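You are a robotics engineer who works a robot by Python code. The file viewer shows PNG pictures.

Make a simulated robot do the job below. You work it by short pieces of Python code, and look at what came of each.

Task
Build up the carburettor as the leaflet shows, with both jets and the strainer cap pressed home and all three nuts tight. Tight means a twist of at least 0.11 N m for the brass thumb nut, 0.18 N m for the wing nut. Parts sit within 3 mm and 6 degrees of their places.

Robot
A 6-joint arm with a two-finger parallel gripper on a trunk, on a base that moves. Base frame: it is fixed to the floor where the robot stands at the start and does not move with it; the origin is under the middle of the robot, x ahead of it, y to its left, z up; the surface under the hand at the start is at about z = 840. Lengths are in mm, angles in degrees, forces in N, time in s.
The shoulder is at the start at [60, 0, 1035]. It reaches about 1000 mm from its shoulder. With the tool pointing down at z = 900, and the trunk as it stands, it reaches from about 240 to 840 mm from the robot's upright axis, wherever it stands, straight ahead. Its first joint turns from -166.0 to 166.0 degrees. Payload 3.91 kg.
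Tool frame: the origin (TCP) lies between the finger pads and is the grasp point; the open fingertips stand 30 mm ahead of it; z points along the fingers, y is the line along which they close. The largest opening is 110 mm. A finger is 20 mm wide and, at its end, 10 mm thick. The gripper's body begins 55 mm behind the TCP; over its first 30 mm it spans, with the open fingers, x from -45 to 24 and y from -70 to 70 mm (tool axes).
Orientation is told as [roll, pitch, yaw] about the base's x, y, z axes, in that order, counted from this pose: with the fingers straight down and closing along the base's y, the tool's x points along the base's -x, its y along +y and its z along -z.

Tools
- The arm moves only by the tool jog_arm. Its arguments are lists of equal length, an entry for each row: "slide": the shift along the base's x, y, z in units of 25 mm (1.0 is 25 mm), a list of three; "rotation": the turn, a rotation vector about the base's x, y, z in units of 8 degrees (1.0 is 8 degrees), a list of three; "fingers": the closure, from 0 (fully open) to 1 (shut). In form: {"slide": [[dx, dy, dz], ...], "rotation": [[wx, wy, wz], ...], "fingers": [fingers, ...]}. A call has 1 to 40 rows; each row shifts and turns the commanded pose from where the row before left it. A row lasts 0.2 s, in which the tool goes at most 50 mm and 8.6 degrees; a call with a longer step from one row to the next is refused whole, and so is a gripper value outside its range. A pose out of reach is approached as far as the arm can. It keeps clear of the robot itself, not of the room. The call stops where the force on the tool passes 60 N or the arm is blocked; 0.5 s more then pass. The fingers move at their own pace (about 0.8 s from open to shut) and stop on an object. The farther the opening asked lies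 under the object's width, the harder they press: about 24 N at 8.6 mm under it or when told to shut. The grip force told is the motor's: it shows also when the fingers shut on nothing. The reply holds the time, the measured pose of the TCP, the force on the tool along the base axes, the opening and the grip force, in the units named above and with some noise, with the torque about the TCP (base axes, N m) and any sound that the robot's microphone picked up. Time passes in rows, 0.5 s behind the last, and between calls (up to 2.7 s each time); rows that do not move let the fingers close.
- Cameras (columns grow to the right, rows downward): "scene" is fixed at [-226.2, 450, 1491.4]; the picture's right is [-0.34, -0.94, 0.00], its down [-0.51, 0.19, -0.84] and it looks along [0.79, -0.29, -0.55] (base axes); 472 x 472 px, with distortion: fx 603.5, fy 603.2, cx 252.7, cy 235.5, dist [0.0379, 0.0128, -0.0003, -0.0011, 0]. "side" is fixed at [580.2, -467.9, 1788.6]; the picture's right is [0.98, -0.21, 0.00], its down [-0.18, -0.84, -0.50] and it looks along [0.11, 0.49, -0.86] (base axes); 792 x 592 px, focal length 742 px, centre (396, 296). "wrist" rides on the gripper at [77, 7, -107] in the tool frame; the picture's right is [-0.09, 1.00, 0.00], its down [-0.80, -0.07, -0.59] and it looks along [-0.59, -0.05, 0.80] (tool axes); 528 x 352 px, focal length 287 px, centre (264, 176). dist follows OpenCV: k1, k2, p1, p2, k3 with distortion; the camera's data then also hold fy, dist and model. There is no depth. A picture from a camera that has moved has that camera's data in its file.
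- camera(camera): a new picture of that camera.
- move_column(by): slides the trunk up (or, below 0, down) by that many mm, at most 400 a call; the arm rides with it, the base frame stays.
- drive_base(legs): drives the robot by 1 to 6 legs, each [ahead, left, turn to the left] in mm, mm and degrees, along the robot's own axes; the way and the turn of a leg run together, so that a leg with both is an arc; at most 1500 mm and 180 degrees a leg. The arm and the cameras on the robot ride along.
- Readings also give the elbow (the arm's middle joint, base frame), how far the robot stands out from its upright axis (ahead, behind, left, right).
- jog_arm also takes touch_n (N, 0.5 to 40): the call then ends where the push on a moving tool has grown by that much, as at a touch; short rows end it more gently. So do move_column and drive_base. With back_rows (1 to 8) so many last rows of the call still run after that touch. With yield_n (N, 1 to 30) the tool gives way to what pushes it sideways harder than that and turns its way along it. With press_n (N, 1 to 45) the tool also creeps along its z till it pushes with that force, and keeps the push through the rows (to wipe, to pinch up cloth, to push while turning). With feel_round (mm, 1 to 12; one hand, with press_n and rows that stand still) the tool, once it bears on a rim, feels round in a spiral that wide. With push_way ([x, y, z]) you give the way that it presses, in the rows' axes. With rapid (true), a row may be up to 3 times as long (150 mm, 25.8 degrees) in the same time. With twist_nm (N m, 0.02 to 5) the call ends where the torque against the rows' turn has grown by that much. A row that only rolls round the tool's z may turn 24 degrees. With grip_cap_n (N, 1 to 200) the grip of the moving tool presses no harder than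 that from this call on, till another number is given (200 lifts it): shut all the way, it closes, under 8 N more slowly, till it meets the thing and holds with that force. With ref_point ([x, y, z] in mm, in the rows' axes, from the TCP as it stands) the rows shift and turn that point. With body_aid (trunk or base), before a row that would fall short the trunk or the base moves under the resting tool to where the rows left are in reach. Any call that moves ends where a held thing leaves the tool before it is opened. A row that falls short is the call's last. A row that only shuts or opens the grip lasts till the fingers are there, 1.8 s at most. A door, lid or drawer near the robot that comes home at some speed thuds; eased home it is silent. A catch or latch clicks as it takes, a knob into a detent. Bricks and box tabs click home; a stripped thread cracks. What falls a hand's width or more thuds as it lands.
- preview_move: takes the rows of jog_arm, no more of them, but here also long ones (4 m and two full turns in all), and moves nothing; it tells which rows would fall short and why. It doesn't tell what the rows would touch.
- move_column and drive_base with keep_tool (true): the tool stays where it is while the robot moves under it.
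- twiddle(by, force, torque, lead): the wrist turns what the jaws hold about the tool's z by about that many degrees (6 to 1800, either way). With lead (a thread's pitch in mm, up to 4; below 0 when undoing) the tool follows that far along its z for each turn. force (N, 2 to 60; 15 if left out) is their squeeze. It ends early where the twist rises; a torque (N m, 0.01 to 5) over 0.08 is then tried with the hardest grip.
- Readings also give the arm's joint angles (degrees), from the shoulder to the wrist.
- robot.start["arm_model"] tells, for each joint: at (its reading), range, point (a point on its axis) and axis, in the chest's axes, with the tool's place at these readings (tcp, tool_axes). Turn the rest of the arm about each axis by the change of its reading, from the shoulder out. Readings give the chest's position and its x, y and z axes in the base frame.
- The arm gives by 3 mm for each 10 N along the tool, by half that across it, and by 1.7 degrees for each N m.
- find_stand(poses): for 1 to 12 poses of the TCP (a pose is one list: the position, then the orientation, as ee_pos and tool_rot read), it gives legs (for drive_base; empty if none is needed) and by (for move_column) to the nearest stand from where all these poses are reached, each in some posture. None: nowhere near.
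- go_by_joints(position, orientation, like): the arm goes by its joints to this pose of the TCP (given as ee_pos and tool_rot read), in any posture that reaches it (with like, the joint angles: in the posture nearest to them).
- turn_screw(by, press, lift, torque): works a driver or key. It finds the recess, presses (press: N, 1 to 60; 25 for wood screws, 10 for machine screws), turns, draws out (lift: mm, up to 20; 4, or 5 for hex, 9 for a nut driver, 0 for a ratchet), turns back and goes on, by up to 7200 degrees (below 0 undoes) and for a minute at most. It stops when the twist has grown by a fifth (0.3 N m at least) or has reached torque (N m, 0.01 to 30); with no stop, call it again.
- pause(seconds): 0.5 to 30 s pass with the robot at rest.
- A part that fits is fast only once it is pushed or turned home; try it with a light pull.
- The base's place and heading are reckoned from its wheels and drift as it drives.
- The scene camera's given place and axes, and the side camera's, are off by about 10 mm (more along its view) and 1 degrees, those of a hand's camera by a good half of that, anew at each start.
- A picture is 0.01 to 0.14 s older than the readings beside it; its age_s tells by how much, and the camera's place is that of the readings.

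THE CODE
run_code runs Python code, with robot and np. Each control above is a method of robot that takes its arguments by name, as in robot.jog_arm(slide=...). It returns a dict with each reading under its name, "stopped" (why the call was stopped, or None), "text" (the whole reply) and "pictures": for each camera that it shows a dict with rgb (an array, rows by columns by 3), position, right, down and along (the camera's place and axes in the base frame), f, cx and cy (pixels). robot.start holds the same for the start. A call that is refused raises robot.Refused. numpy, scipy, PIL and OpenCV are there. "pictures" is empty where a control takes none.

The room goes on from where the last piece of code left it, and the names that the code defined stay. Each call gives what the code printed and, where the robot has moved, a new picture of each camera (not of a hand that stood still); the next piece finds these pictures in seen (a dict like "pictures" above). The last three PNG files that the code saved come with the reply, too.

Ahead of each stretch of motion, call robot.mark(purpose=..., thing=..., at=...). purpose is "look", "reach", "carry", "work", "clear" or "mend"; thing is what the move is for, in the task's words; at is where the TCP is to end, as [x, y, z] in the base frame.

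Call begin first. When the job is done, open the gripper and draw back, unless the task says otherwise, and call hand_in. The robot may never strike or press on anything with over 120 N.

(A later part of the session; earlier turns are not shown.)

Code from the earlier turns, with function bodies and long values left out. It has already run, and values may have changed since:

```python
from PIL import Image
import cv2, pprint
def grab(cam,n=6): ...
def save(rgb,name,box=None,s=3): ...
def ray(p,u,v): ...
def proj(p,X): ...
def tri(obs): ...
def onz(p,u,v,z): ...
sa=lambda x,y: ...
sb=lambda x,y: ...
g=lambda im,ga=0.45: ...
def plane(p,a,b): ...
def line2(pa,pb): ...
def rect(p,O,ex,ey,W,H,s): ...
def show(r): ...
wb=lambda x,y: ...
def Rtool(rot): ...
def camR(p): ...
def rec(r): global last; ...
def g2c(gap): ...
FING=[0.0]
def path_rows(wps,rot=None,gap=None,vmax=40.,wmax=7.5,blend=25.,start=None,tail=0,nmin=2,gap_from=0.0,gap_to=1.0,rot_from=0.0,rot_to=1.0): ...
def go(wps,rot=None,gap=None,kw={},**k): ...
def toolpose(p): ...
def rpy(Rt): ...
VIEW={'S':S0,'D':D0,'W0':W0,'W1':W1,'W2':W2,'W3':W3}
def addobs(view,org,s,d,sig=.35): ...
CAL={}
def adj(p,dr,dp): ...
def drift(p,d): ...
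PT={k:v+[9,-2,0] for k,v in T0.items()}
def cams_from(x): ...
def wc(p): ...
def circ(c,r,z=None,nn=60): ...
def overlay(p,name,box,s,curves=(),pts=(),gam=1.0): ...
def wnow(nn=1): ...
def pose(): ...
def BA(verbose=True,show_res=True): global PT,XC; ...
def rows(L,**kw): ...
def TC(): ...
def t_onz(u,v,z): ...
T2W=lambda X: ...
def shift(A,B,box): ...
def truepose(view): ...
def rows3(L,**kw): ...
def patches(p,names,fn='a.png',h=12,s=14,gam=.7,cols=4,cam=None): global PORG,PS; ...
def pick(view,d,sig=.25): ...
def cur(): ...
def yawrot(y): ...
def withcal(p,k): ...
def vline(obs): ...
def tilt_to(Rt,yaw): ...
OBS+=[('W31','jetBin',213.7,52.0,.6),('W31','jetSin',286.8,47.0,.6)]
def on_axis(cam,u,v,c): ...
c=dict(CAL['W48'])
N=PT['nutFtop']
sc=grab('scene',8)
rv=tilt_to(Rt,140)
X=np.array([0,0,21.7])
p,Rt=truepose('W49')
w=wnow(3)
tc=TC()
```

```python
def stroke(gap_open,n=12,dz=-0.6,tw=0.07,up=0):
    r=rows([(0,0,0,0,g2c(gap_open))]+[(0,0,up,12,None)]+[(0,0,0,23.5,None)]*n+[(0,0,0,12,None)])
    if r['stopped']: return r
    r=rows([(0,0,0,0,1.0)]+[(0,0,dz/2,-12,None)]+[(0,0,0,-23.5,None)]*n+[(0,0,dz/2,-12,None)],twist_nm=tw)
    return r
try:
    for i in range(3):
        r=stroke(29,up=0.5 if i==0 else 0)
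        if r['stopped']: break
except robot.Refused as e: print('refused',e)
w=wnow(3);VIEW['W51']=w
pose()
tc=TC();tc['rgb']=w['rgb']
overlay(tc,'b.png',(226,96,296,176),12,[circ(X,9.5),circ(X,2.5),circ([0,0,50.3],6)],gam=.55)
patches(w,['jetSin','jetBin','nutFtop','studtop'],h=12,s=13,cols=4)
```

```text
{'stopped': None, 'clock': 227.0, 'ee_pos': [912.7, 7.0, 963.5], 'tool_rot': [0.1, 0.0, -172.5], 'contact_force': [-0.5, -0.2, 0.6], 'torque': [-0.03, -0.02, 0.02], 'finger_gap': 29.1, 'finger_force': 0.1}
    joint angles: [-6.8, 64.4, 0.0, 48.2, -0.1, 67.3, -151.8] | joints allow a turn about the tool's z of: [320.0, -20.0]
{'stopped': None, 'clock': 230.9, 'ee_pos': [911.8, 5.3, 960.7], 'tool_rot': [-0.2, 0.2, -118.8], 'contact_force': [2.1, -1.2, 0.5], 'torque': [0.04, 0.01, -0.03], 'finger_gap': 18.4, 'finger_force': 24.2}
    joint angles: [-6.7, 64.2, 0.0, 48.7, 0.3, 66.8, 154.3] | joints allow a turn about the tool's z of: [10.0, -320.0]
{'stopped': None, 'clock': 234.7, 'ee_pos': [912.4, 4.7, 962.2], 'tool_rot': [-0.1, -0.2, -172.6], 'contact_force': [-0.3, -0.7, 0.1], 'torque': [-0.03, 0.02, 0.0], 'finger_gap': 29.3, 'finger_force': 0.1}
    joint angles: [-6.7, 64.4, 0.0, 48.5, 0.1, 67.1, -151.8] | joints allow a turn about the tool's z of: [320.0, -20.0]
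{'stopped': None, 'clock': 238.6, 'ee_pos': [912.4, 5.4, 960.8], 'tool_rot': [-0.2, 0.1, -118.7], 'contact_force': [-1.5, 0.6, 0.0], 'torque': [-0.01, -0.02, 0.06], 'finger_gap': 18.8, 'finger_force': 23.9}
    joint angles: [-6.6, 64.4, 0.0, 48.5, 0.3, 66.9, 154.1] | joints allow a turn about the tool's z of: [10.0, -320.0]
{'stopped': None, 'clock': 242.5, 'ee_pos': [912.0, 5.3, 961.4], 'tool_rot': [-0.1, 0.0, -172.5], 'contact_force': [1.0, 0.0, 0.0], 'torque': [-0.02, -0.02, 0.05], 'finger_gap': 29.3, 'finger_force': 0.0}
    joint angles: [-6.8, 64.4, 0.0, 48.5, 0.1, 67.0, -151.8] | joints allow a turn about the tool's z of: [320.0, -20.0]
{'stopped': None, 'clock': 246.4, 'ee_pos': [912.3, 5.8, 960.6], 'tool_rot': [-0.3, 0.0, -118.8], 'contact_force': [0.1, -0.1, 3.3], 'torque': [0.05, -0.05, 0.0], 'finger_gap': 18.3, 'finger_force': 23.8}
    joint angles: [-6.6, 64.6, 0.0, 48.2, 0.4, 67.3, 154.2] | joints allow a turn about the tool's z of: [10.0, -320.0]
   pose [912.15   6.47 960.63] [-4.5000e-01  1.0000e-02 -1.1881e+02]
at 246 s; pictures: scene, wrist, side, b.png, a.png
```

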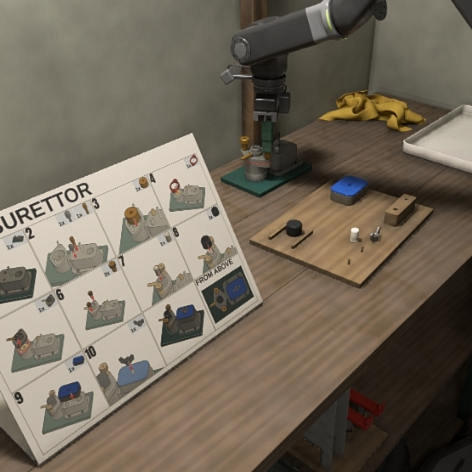

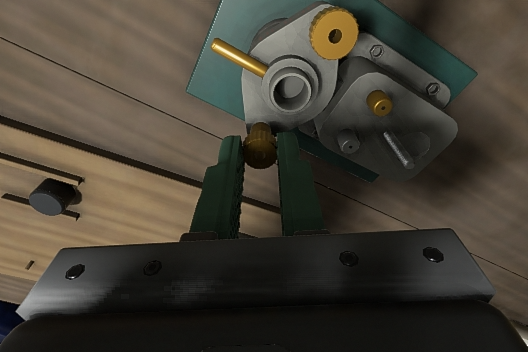

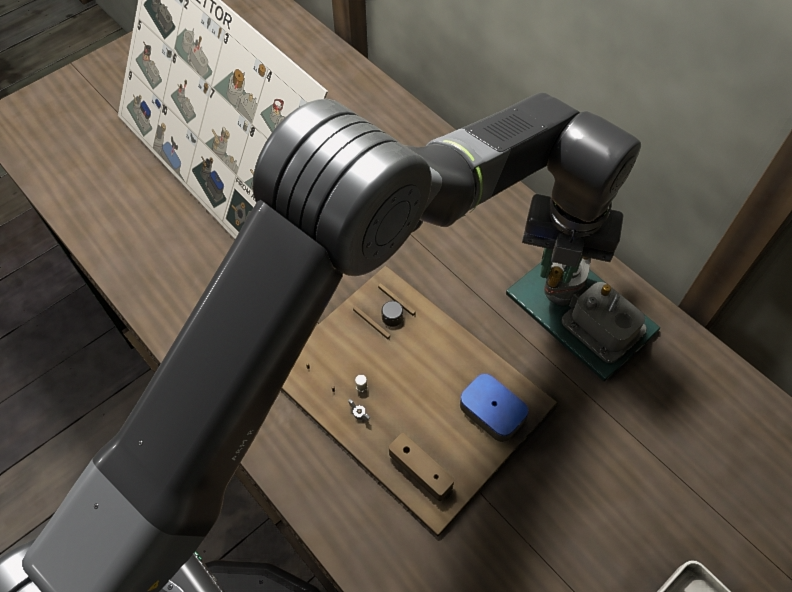

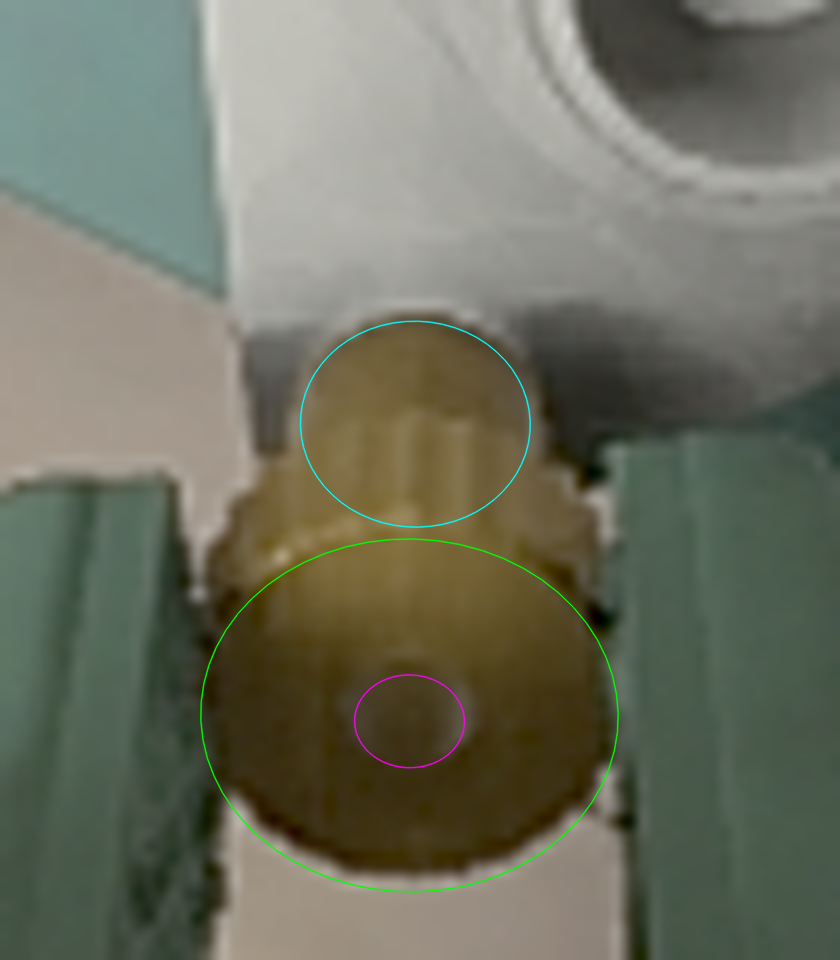

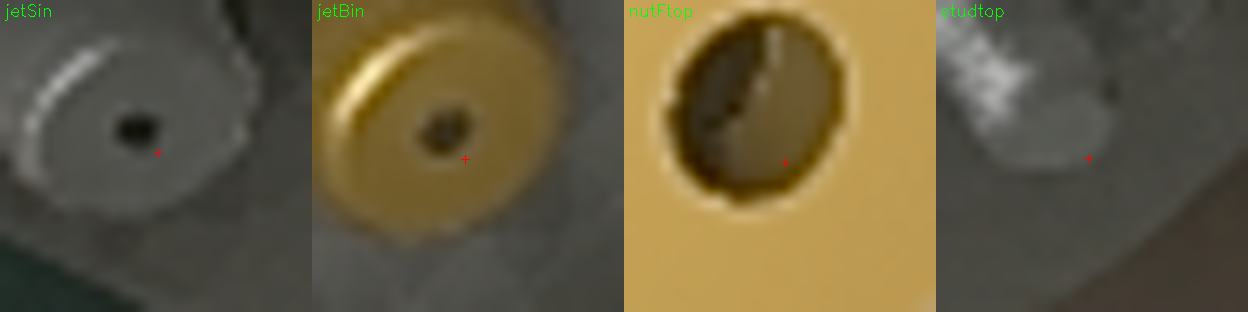

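```python
r=rec(robot.twiddle(by=900,force=15,torque=0.15,lead=1.0));print(r['text'])
FING[0]=g2c(r['finger_gap'])
w=wnow(3);VIEW['W52']=w
pose()
save(g(w['rgb'],.7),'b.png',(130,0,430,220),4)
patches(w,['jetSin','jetBin','nutFtop','studtop','bolt1','pl1','pl2','bolt2'],h=12,s=13,cols=4)
```

```text
clock: 285.8
ee_pos: [911.8, 5.8, 960.3]
tool_rot: [0.4, 0.2, -5.9]
contact_force: [-0.5, 0.5, 0.1]
mean force: [-0.02, 0.26, 0.05]
torque: [0.04, -0.02, -0.01]
finger_gap: 30.2
finger_force: 0.2
joint angles: [-6.6, 64.4, 0.0, 48.5, 0.5, 66.9, 41.4]
elbow: [618.4, -126.4, 1353.8]
trunk travel left (down, up): [-538.0, 2.0]
robot x, y, heading: [267.0, -365.8, 28.9]
stands out: [795.0, 280.0, 280.0, 280.0]
chest position: [271.0, -366.6, 1122.7]
chest axes: [[0.8751, 0.4839, -0.0021], [-0.4839, 0.8751, -0.0002], [0.0017, 0.0012, 1.0]]
fingers rolled: 297.0
strokes: 5
stopped: the twist at the wrist rose to the torque asked for
   pose [910.99   5.33 960.77] [ 0.4   0.2  -6.03]
at 286 s; pictures: scene, wrist, side, b.png, a.png
```

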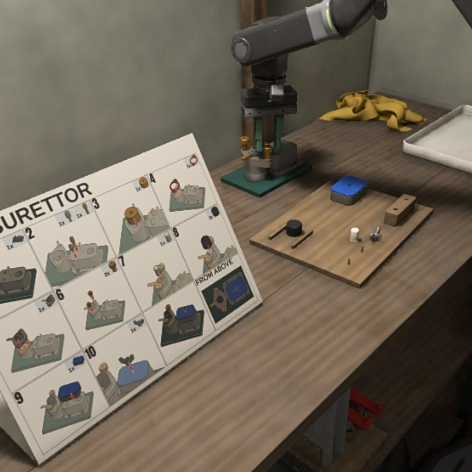

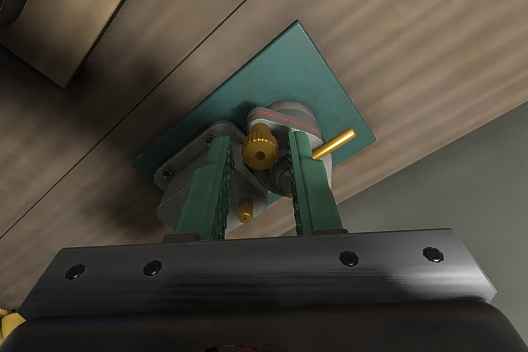

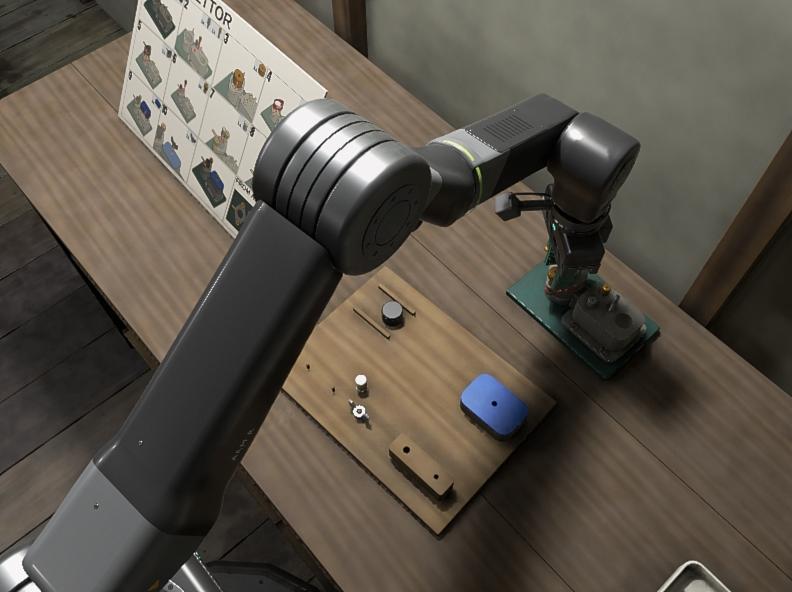

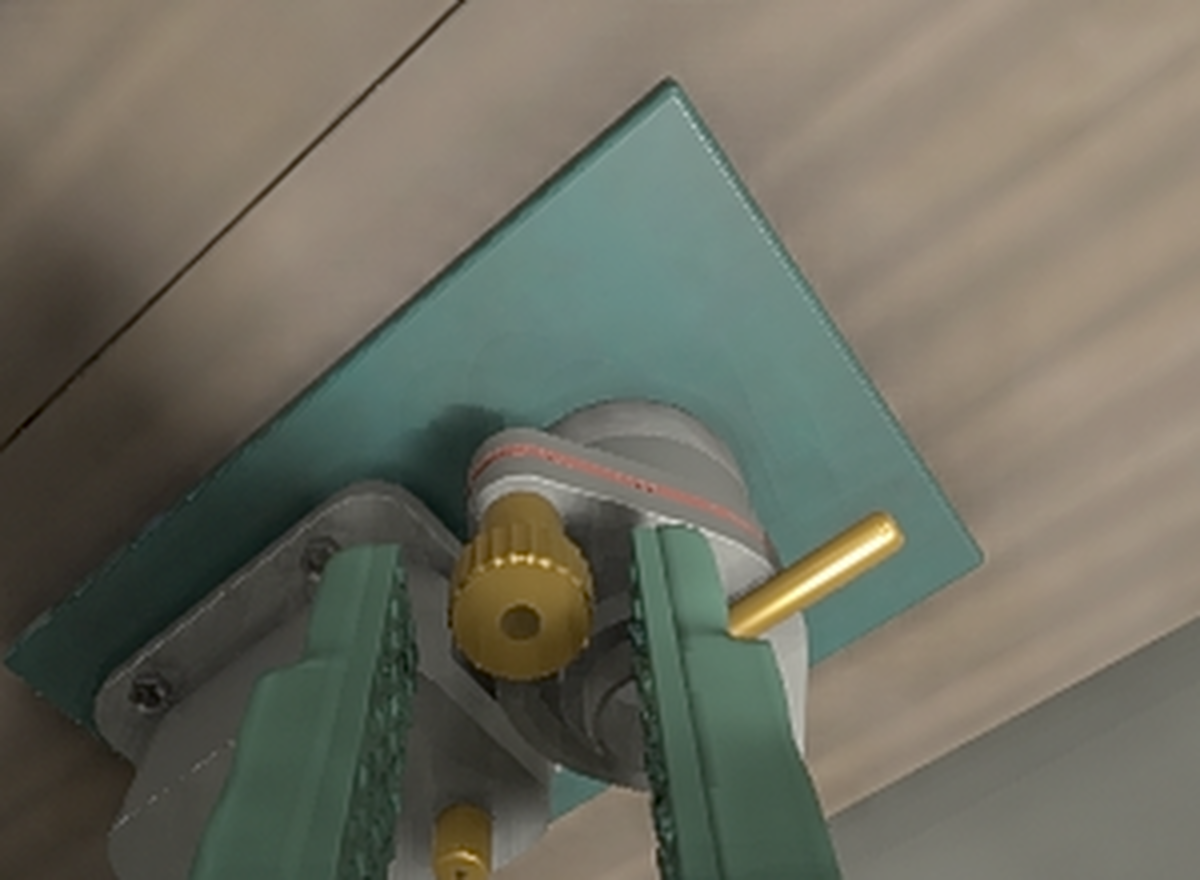

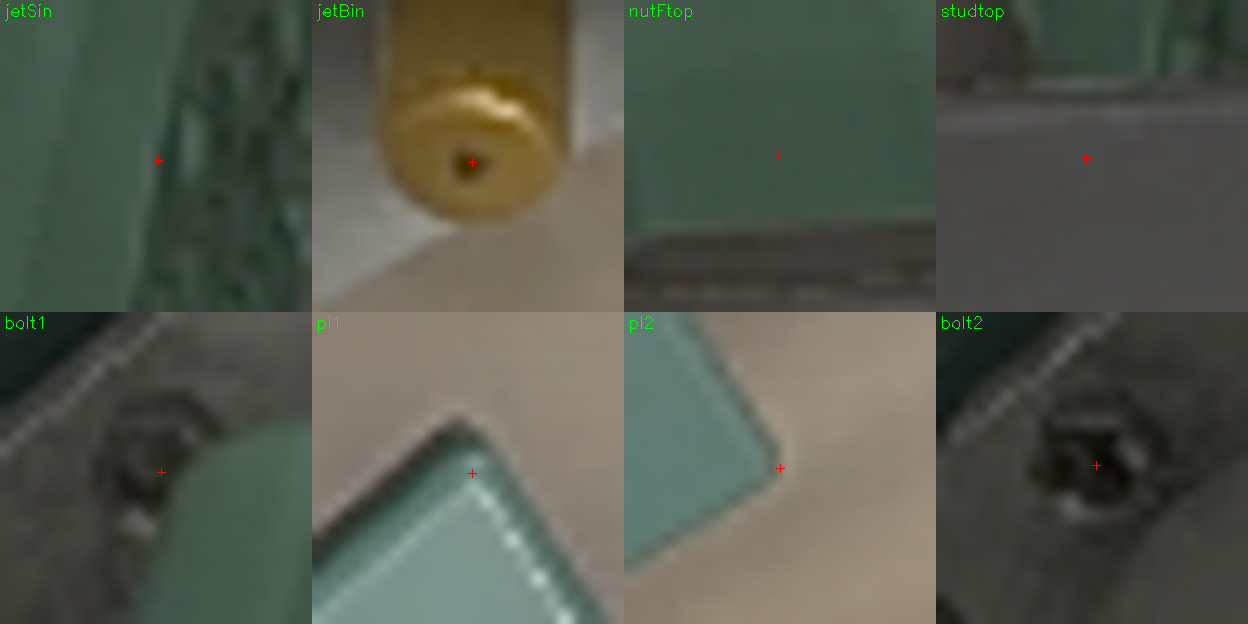

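```python
sc=grab('scene',10);sd=grab('side',10)
A=cv2.resize(g(sc['rgb'][195:330,130:250],.9),None,fx=7,fy=7,interpolation=cv2.INTER_CUBIC)
Image.fromarray(A).save('a.png')
a=cv2.resize(g(VIEW['W49']['rgb'][210:270,460:528],.7),None,fx=9,fy=9,interpolation=cv2.INTER_CUBIC)
b=cv2.resize(g(VIEW['W48']['rgb'][200:260,460:528],.7),None,fx=9,fy=9,interpolation=cv2.INTER_CUBIC)
c_=cv2.resize(g(sc['rgb'][218:248,348:382],1),None,fx=18,fy=18,interpolation=cv2.INTER_CUBIC)
d_=cv2.resize(g(sd['rgb'][368:428,330:398],1),None,fx=9,fy=9,interpolation=cv2.INTER_CUBIC)
Image.fromarray(np.vstack([np.hstack([a,b]),np.hstack([c_,d_])])).save('b.png')
pick_ok=True
c=dict(wc(VIEW['W51']));c['rgb']=VIEW['W51']['rgb']
c=dict(CAL['W49']);c['rgb']=VIEW['W49']['rgb']
WC=[941.8,21.1,924.5]
overlay(c,'c.png',(174,86,234,146),16,[circ(WC,8.8),circ(WC,8.8,908.4),circ(WC,8.8,912)],gam=.55)
```

```text
at 286 s; pictures: a.png, b.png, c.png
```

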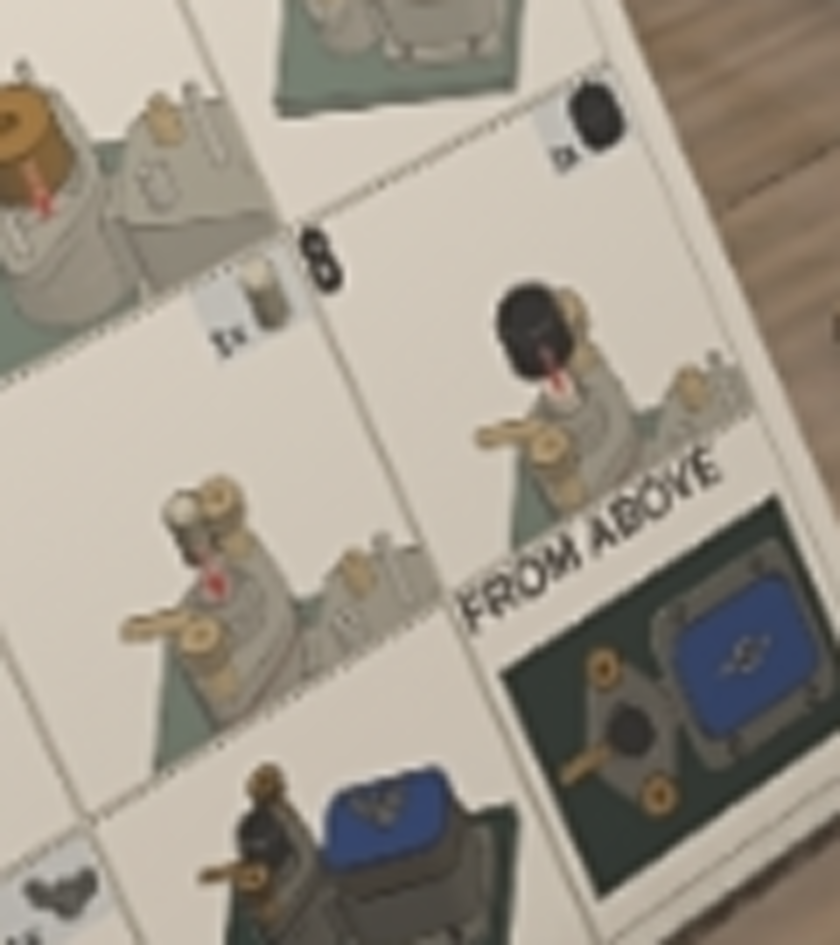

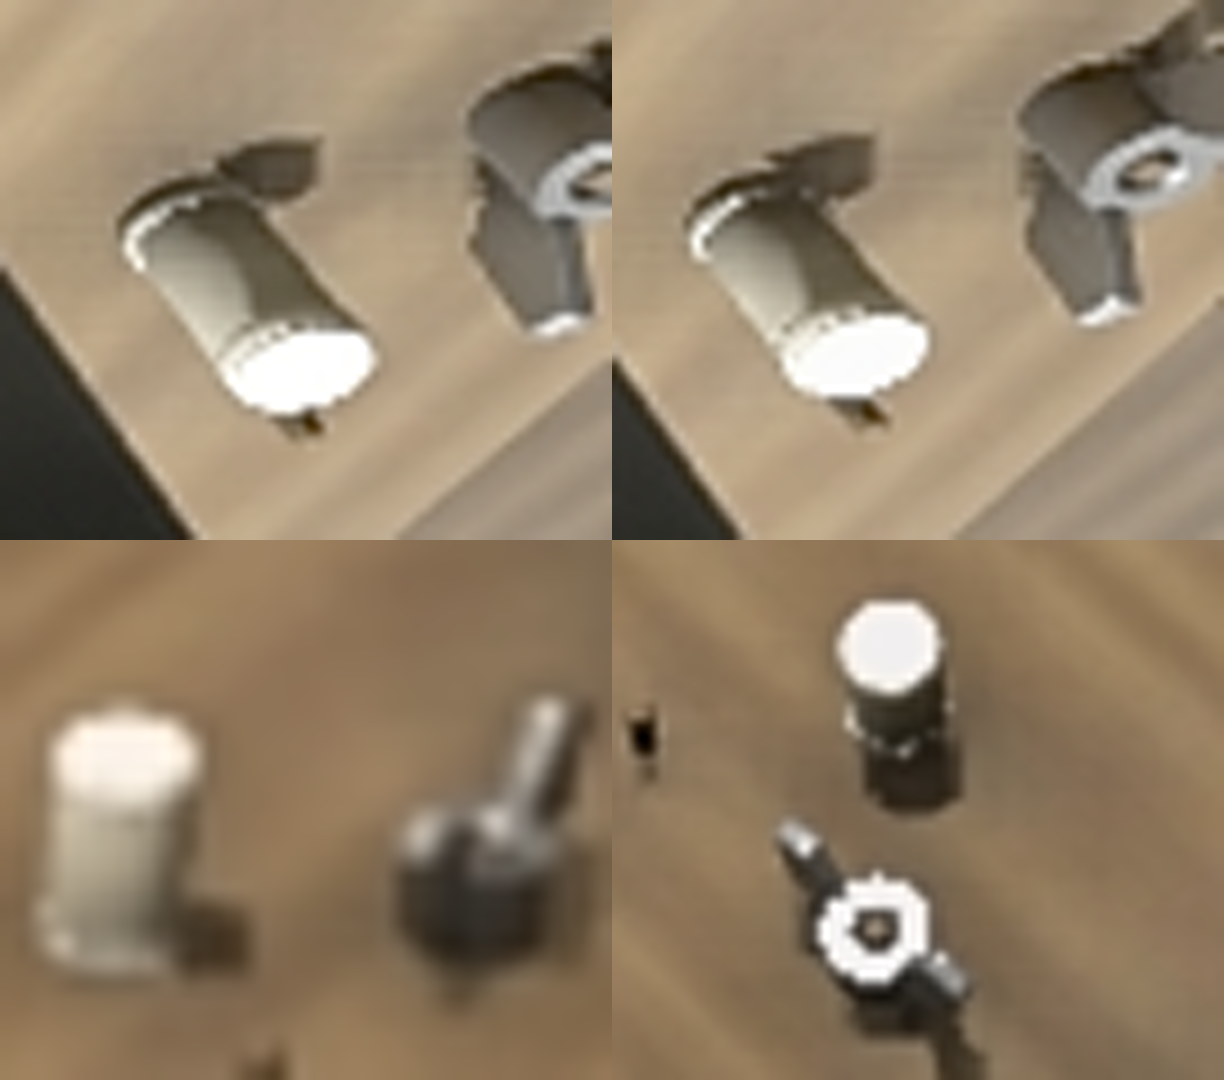

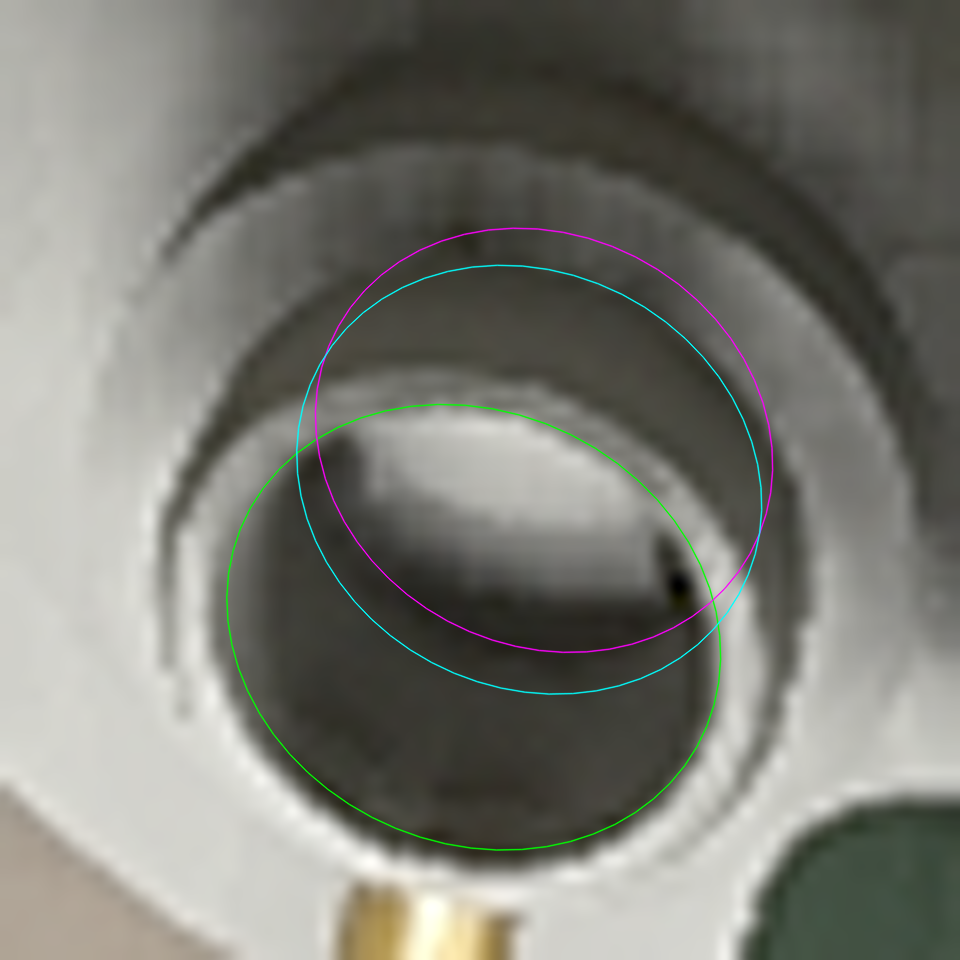

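```python
robot.mark(purpose='reach',thing='strainer',at=[626,-62,901])
p0=np.array([911.7,4.9,960.4])
r=go([[911.7,4.9,995],[680,-50,975],[625.9,-62,924]],start=p0,rot=[0,0,28.6],gap=29,blend=30,rot_from=0.1,rot_to=0.95)
w=wnow(3);VIEW['W53']=w
pose()
patches(w,['strainer','wing','wingL','wingR','tray_c2','blkhole2','cap','filter'],h=16,s=10)
```

```text
{'stopped': None, 'clock': 288.5, 'ee_pos': [625.9, -60.7, 923.2], 'tool_rot': [0.2, 0.0, 28.6], 'contact_force': [-0.2, 0.1, 0.3], 'torque': [-0.01, 0.01, 0.03], 'finger_gap': 29.2, 'finger_force': 0.0}
    joint angles: [-22.4, 44.6, 0.0, 104.9, 0.3, 30.3, 22.6] | joints allow a turn about the tool's z of: [150.0, -190.0]
   pose [626.17 -60.63 923.33] [ 0.16 -0.1  28.49]
at 289 s; pictures: scene, wrist, side, a.png
```

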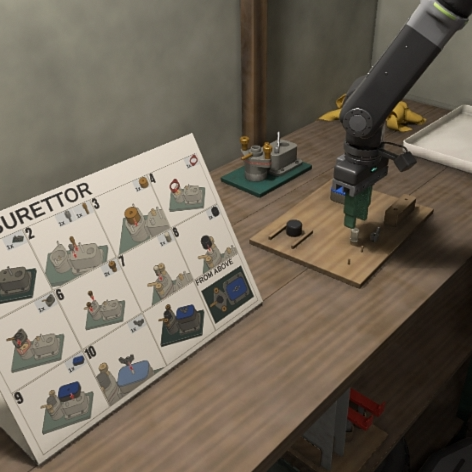

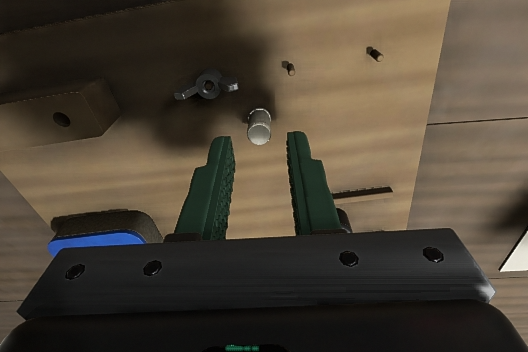

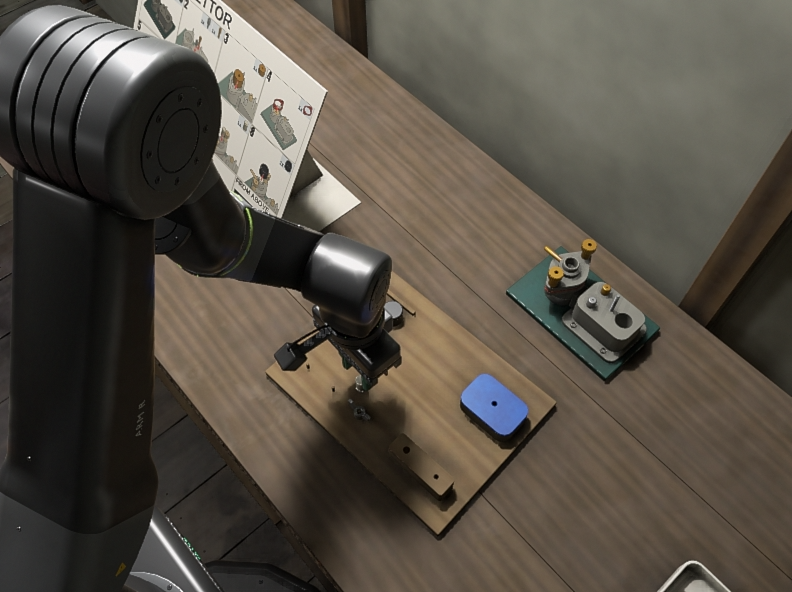

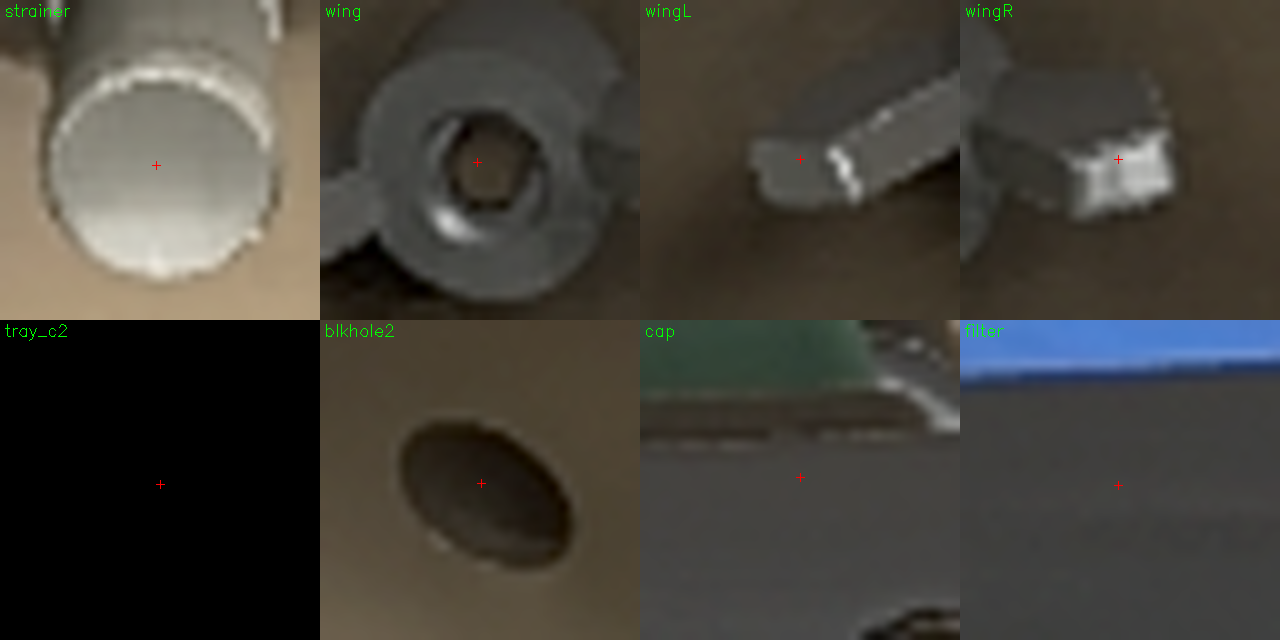

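```python
pick('W53',{'strainer':(163,172),'wing':(486,176),'wingL':(800,172),'wingR':(1122,172),'blkhole2':(486,495)})
BA(['strainer','wing','wingL','wingR'],False)
p,Rt=truepose('W53');print(p.round(2),np.round(rpy(Rt),2))
c=dict(CAL['W53']);c['rgb']=w['rgb']
S=PT['strainer']
overlay(c,'b.png',(234,100,284,150),18,[circ(S,7.5),circ(S,7.5,852),circ(S,7.5,854)],gam=.7)
print(S-p)
```

```text
mount [-0.11  0.48 -0.54  0.8  -2.76 -8.58] [0.06 0.05 0.05 0.18 0.35 0.51] drift [ 6.37 -5.62 -0.4  -0.47  0.26  0.04] fing [-0.76  1.14 -0.66  0.07] cost 148.1 n 509
strainer [625.9 -61.9 877.6] [0.3 0.3 0.5]
wing [615.1 -99.7 864.8] [0.3 0.3 0.5]
wingL [ 624.  -113.2  873.6] [0.3 0.3 0.5]
wingR [606.4 -86.6 873.5] [0.3 0.3 0.5]
[626.07 -61.14 923.13] [ 0.16 -0.09 28.47]
[ -0.18092099  -0.76842367 -45.56812358]
at 289 s; pictures: b.png
```

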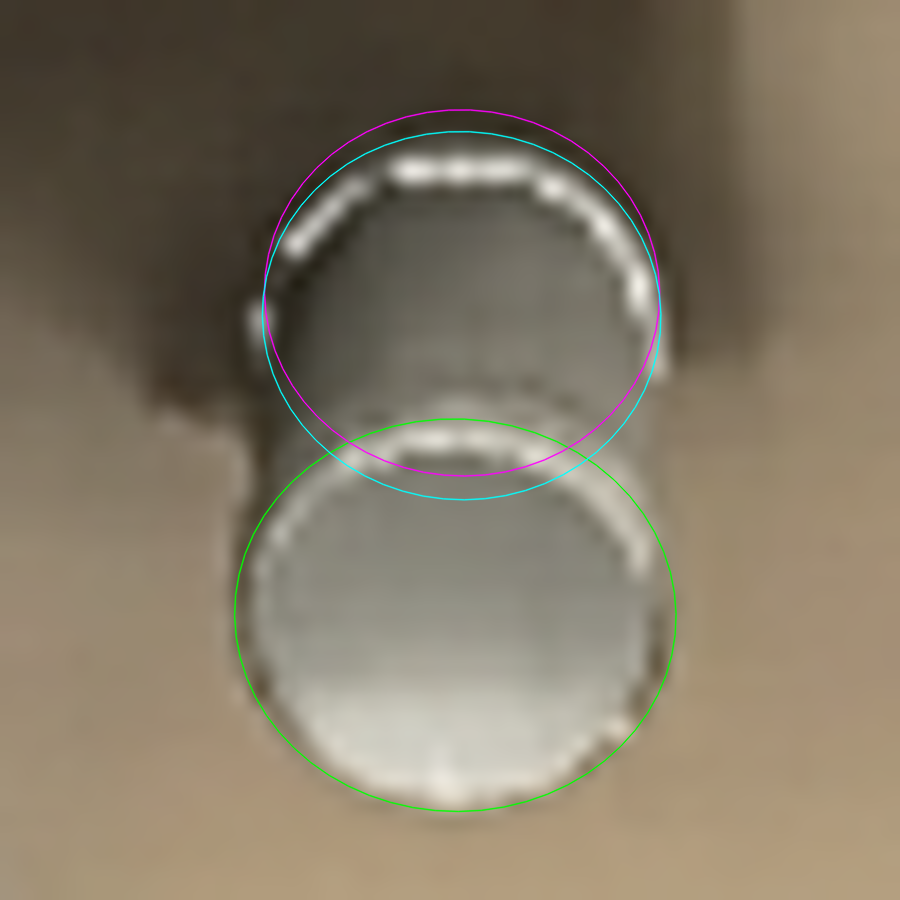

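```python
r=rows([(0,-0.5,-6,0,g2c(25)),(-0.2,-0.3,-9,0,None),(0,0,-5.5,0,None),(0,0,-2.2,0,None),(0,0,0,0,None),(0,0,0,0,1.0)],grip_cap_n=10)
w=wnow(3);VIEW['W54']=w
pose()
tc=TC();tc['rgb']=w['rgb']
X=np.array([0,0,22.8])
overlay(tc,'b.png',(226,106,296,176),13,[circ(X,7.3),circ([0,0,48.4],7.5)],gam=.7)
```

```text
{'stopped': None, 'clock': 290.7, 'ee_pos': [625.4, -62.4, 901.0], 'tool_rot': [0.2, 0.0, 28.4], 'contact_force': [-0.3, -0.5, -0.3], 'torque': [0.03, 0.02, 0.0], 'finger_gap': 14.5, 'finger_force': 9.3}
    mean force: [-0.11, 0.04, 0.1] | joint angles: [-22.3, 47.8, 0.0, 104.8, 0.5, 27.3, 22.3] | joints allow a turn about the tool's z of: [150.0, -190.0]
   pose [626.11 -62.34 900.28] [ 2.400e-01 -2.000e-02  2.842e+01]
at 291 s; pictures: scene, wrist, side, b.png
```

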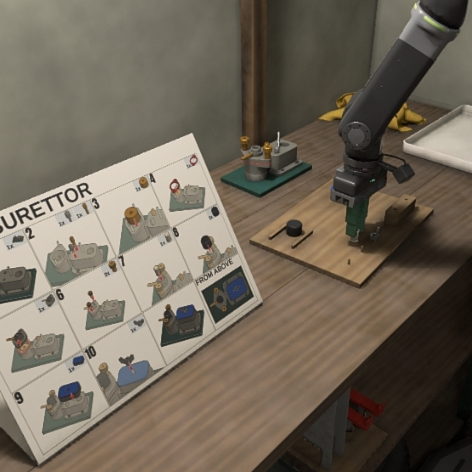

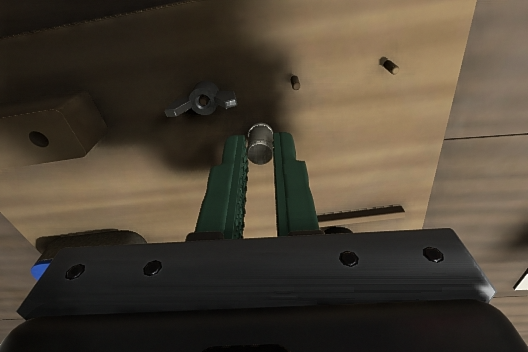

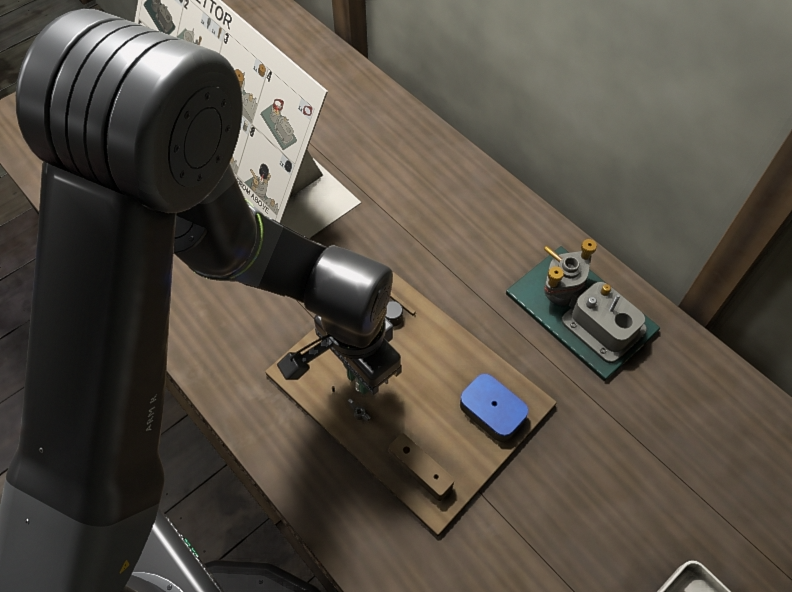

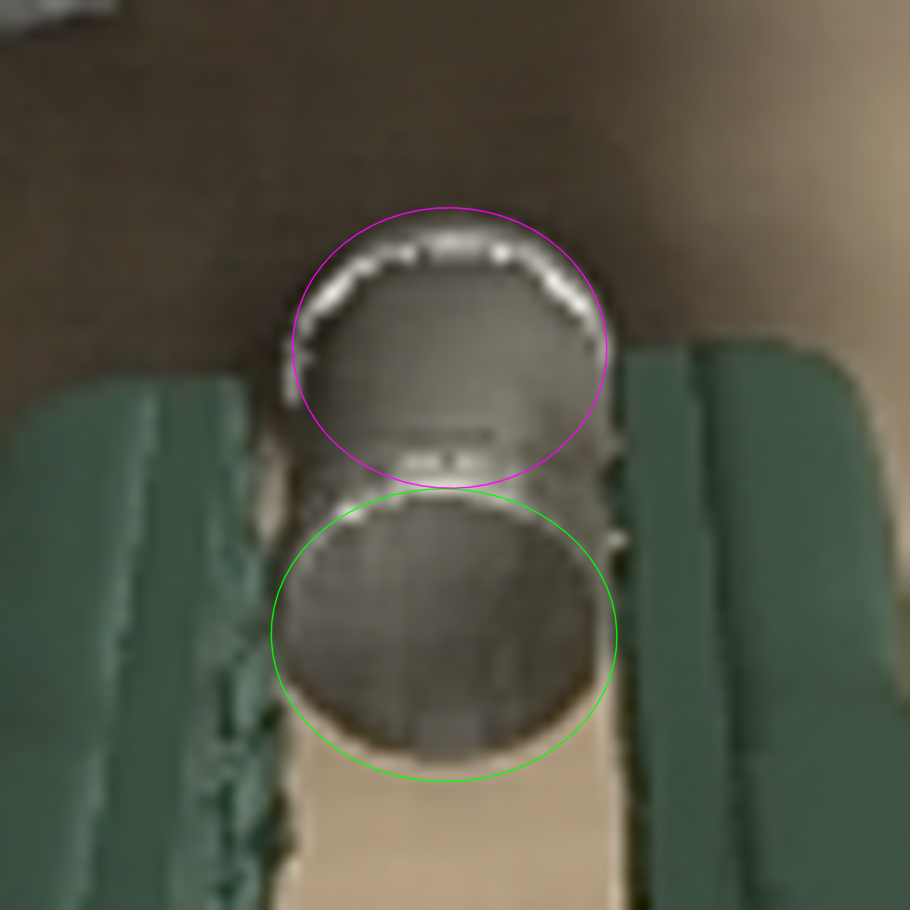

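```python
robot.mark(purpose='carry',thing='strainer',at=[942,21,957])
p0=np.array([625.9,-62,900.5])
r=go([[625.9,-62,940],[760,-27,995],[941.3,21.8,1001],[941.3,21.8,979]],start=p0,rot=[0,0,28.6],blend=16)
w=wnow(3);VIEW['W55']=w
pose()
PT['nutNtop']=np.array([911.7,4.8,937.4])
patches(w,['jetSin','jetBin','nutNtop','studtop','bolt1','pl1','pl2','bolt2'],h=12,s=13,cols=4)
tc=TC();tc['rgb']=w['rgb']
overlay(tc,'b.png',(226,86,296,176),11,[circ(X,7.3),circ([0,0,48.4],7.5)],gam=.7)
```

```text
{'stopped': None, 'clock': 293.7, 'ee_pos': [940.8, 22.5, 981.3], 'tool_rot': [-0.2, 0.1, 28.5], 'contact_force': [0.5, 0.1, -0.4], 'torque': [0.01, -0.02, 0.0], 'finger_gap': 14.5, 'finger_force': 8.9}
    joint angles: [-6.6, 67.5, 0.0, 38.2, -0.1, 74.1, 7.0] | joints allow a turn about the tool's z of: [160.0, -180.0]
   pose [940.44  22.69 980.99] [-0.1  -0.19 28.52]
at 294 s; pictures: scene, wrist, side, a.png, b.png
```

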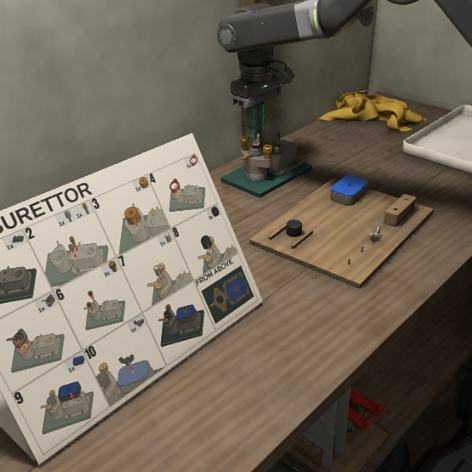

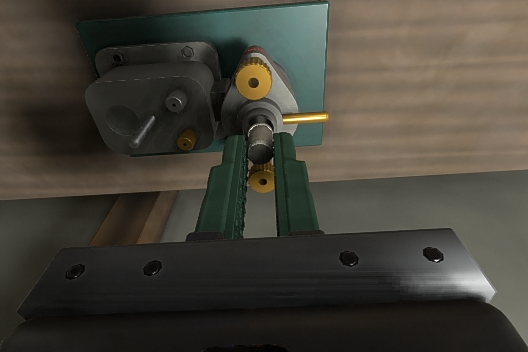

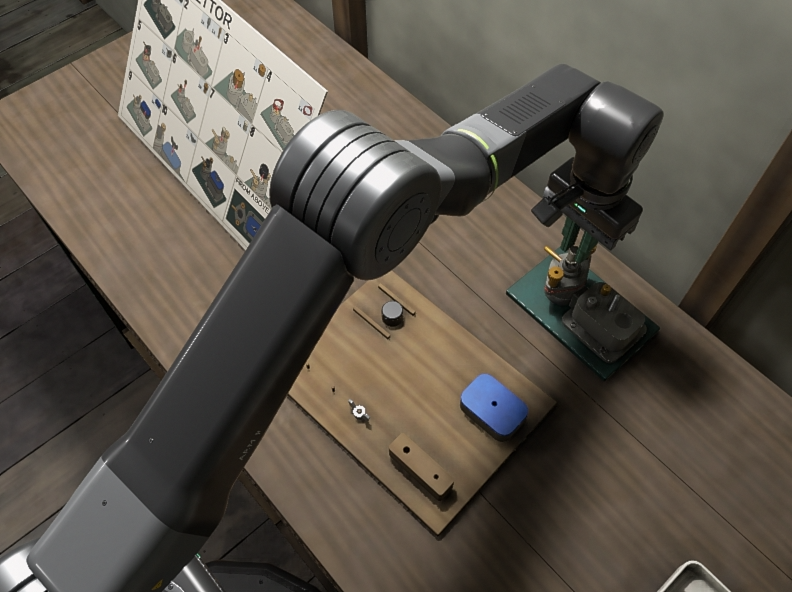

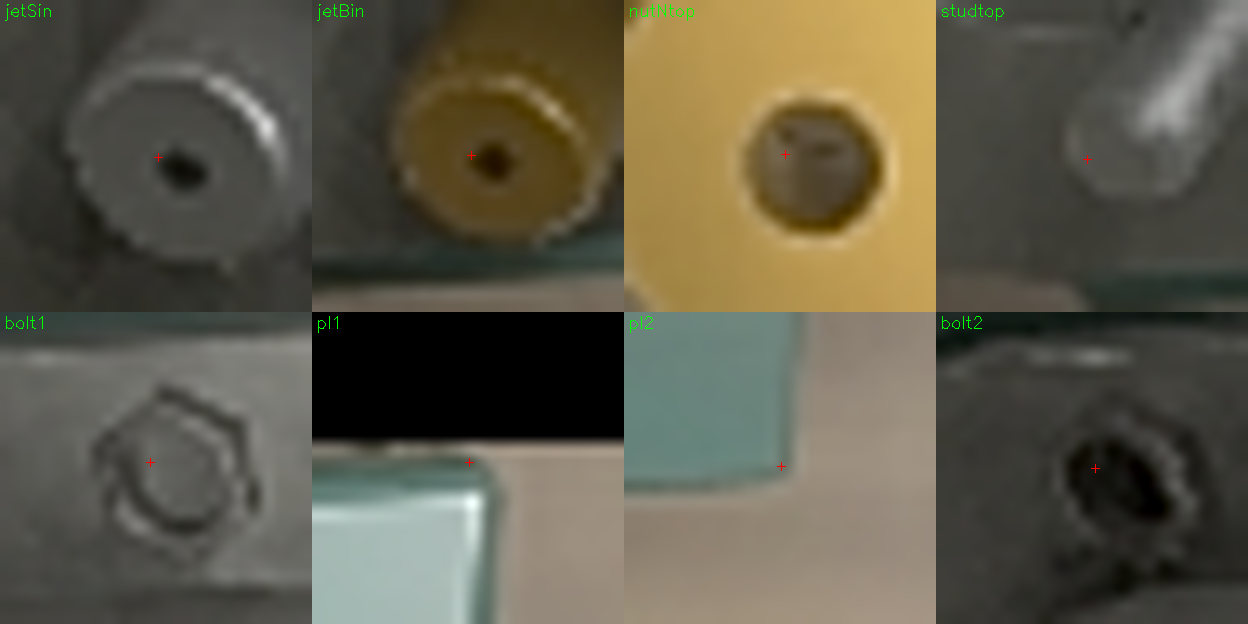

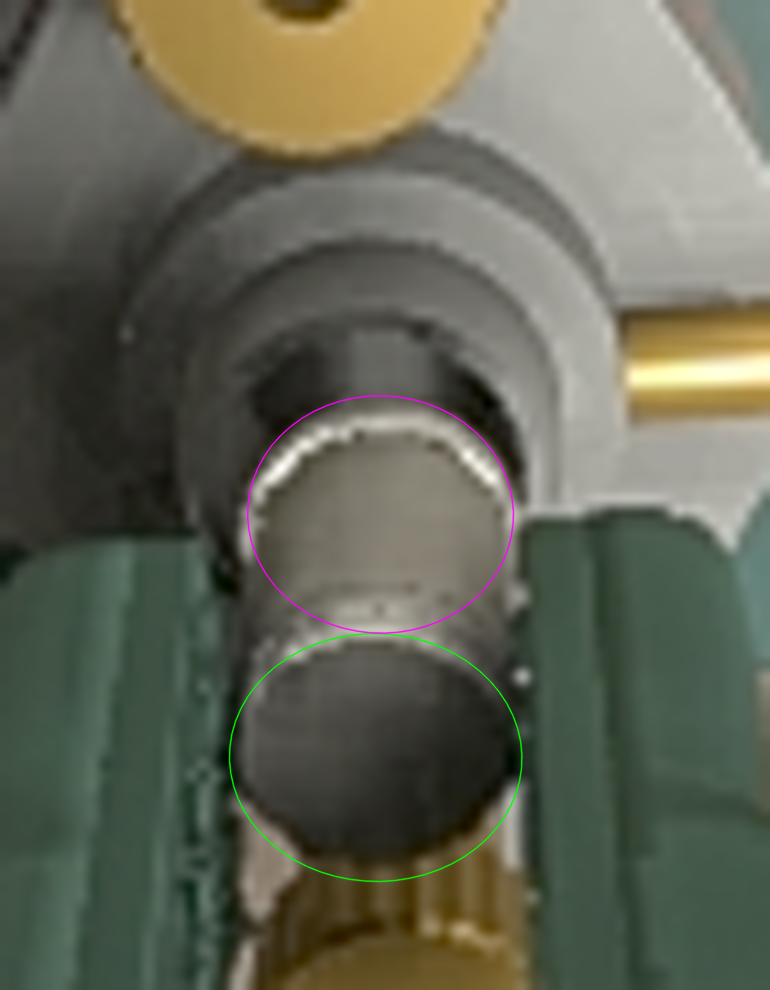

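```python
pick('W55',{'jetSin':(181,171),'jetBin':(493,161),'nutNtop':(814,167),'studtop':(1124,146),'bolt1':(172,480),'bolt2':(1118,482),'pl2':(793,474)})
OBS.append(('W52','nutNtop',130+519/4,622/4,.3));OBS.append(('W52','jetBin',130+461/4,876/4,.4))
OBS.append(('W52','pl1',130+672/4,92/4,.5));OBS.append(('W52','pl2',130+984/4,561/4,.5));OBS.append(('W52','bolt2',130+147/4,694/4,.4))
BA(['nutNtop','nutFtop'],False)
p,Rt=truepose('W55');print(p.round(2),np.round(rpy(Rt),2))
print('bottom',T2W([0,0,48.4]).round(2))
WC=np.array([941.9,21.2,924.3])
ims=[]
for vn in ['W55','W49','W44','W43']:
    c=dict(CAL[vn]);c['rgb']=VIEW[vn]['rgb'];u,v=proj(c,WC)[0].astype(int)
    overlay(c,'t.png',(u-27,v-27,u+27,v+27),11,[circ(WC,8.6),circ(WC,10.6),circ(WC,15.5,916.4)],gam=.55);ims.append(np.array(Image.open('t.png')))
Image.fromarray(np.vstack([np.hstack(ims[:2]),np.hstack(ims[2:])])).save('a.png')
import os;os.remove('t.png')
```

```text
mount [-0.11  0.48 -0.55  0.81 -2.76 -8.56] [0.06 0.05 0.05 0.17 0.35 0.51] drift [ 6.33 -5.53 -0.39 -0.48  0.28  0.04] fing [-0.76  1.14 -0.66  0.05] cost 160.8 n 530
nutNtop [911.6   5.1 936.9] [0.5 0.3 1.2]
nutFtop [971.8  37.3 937.4] [0.3 0.3 0.6]
[939.68  21.7  981.65] [-0.13 -0.16 28.51]
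bottom [939.85  21.67 933.25]
at 294 s; pictures: a.png
```

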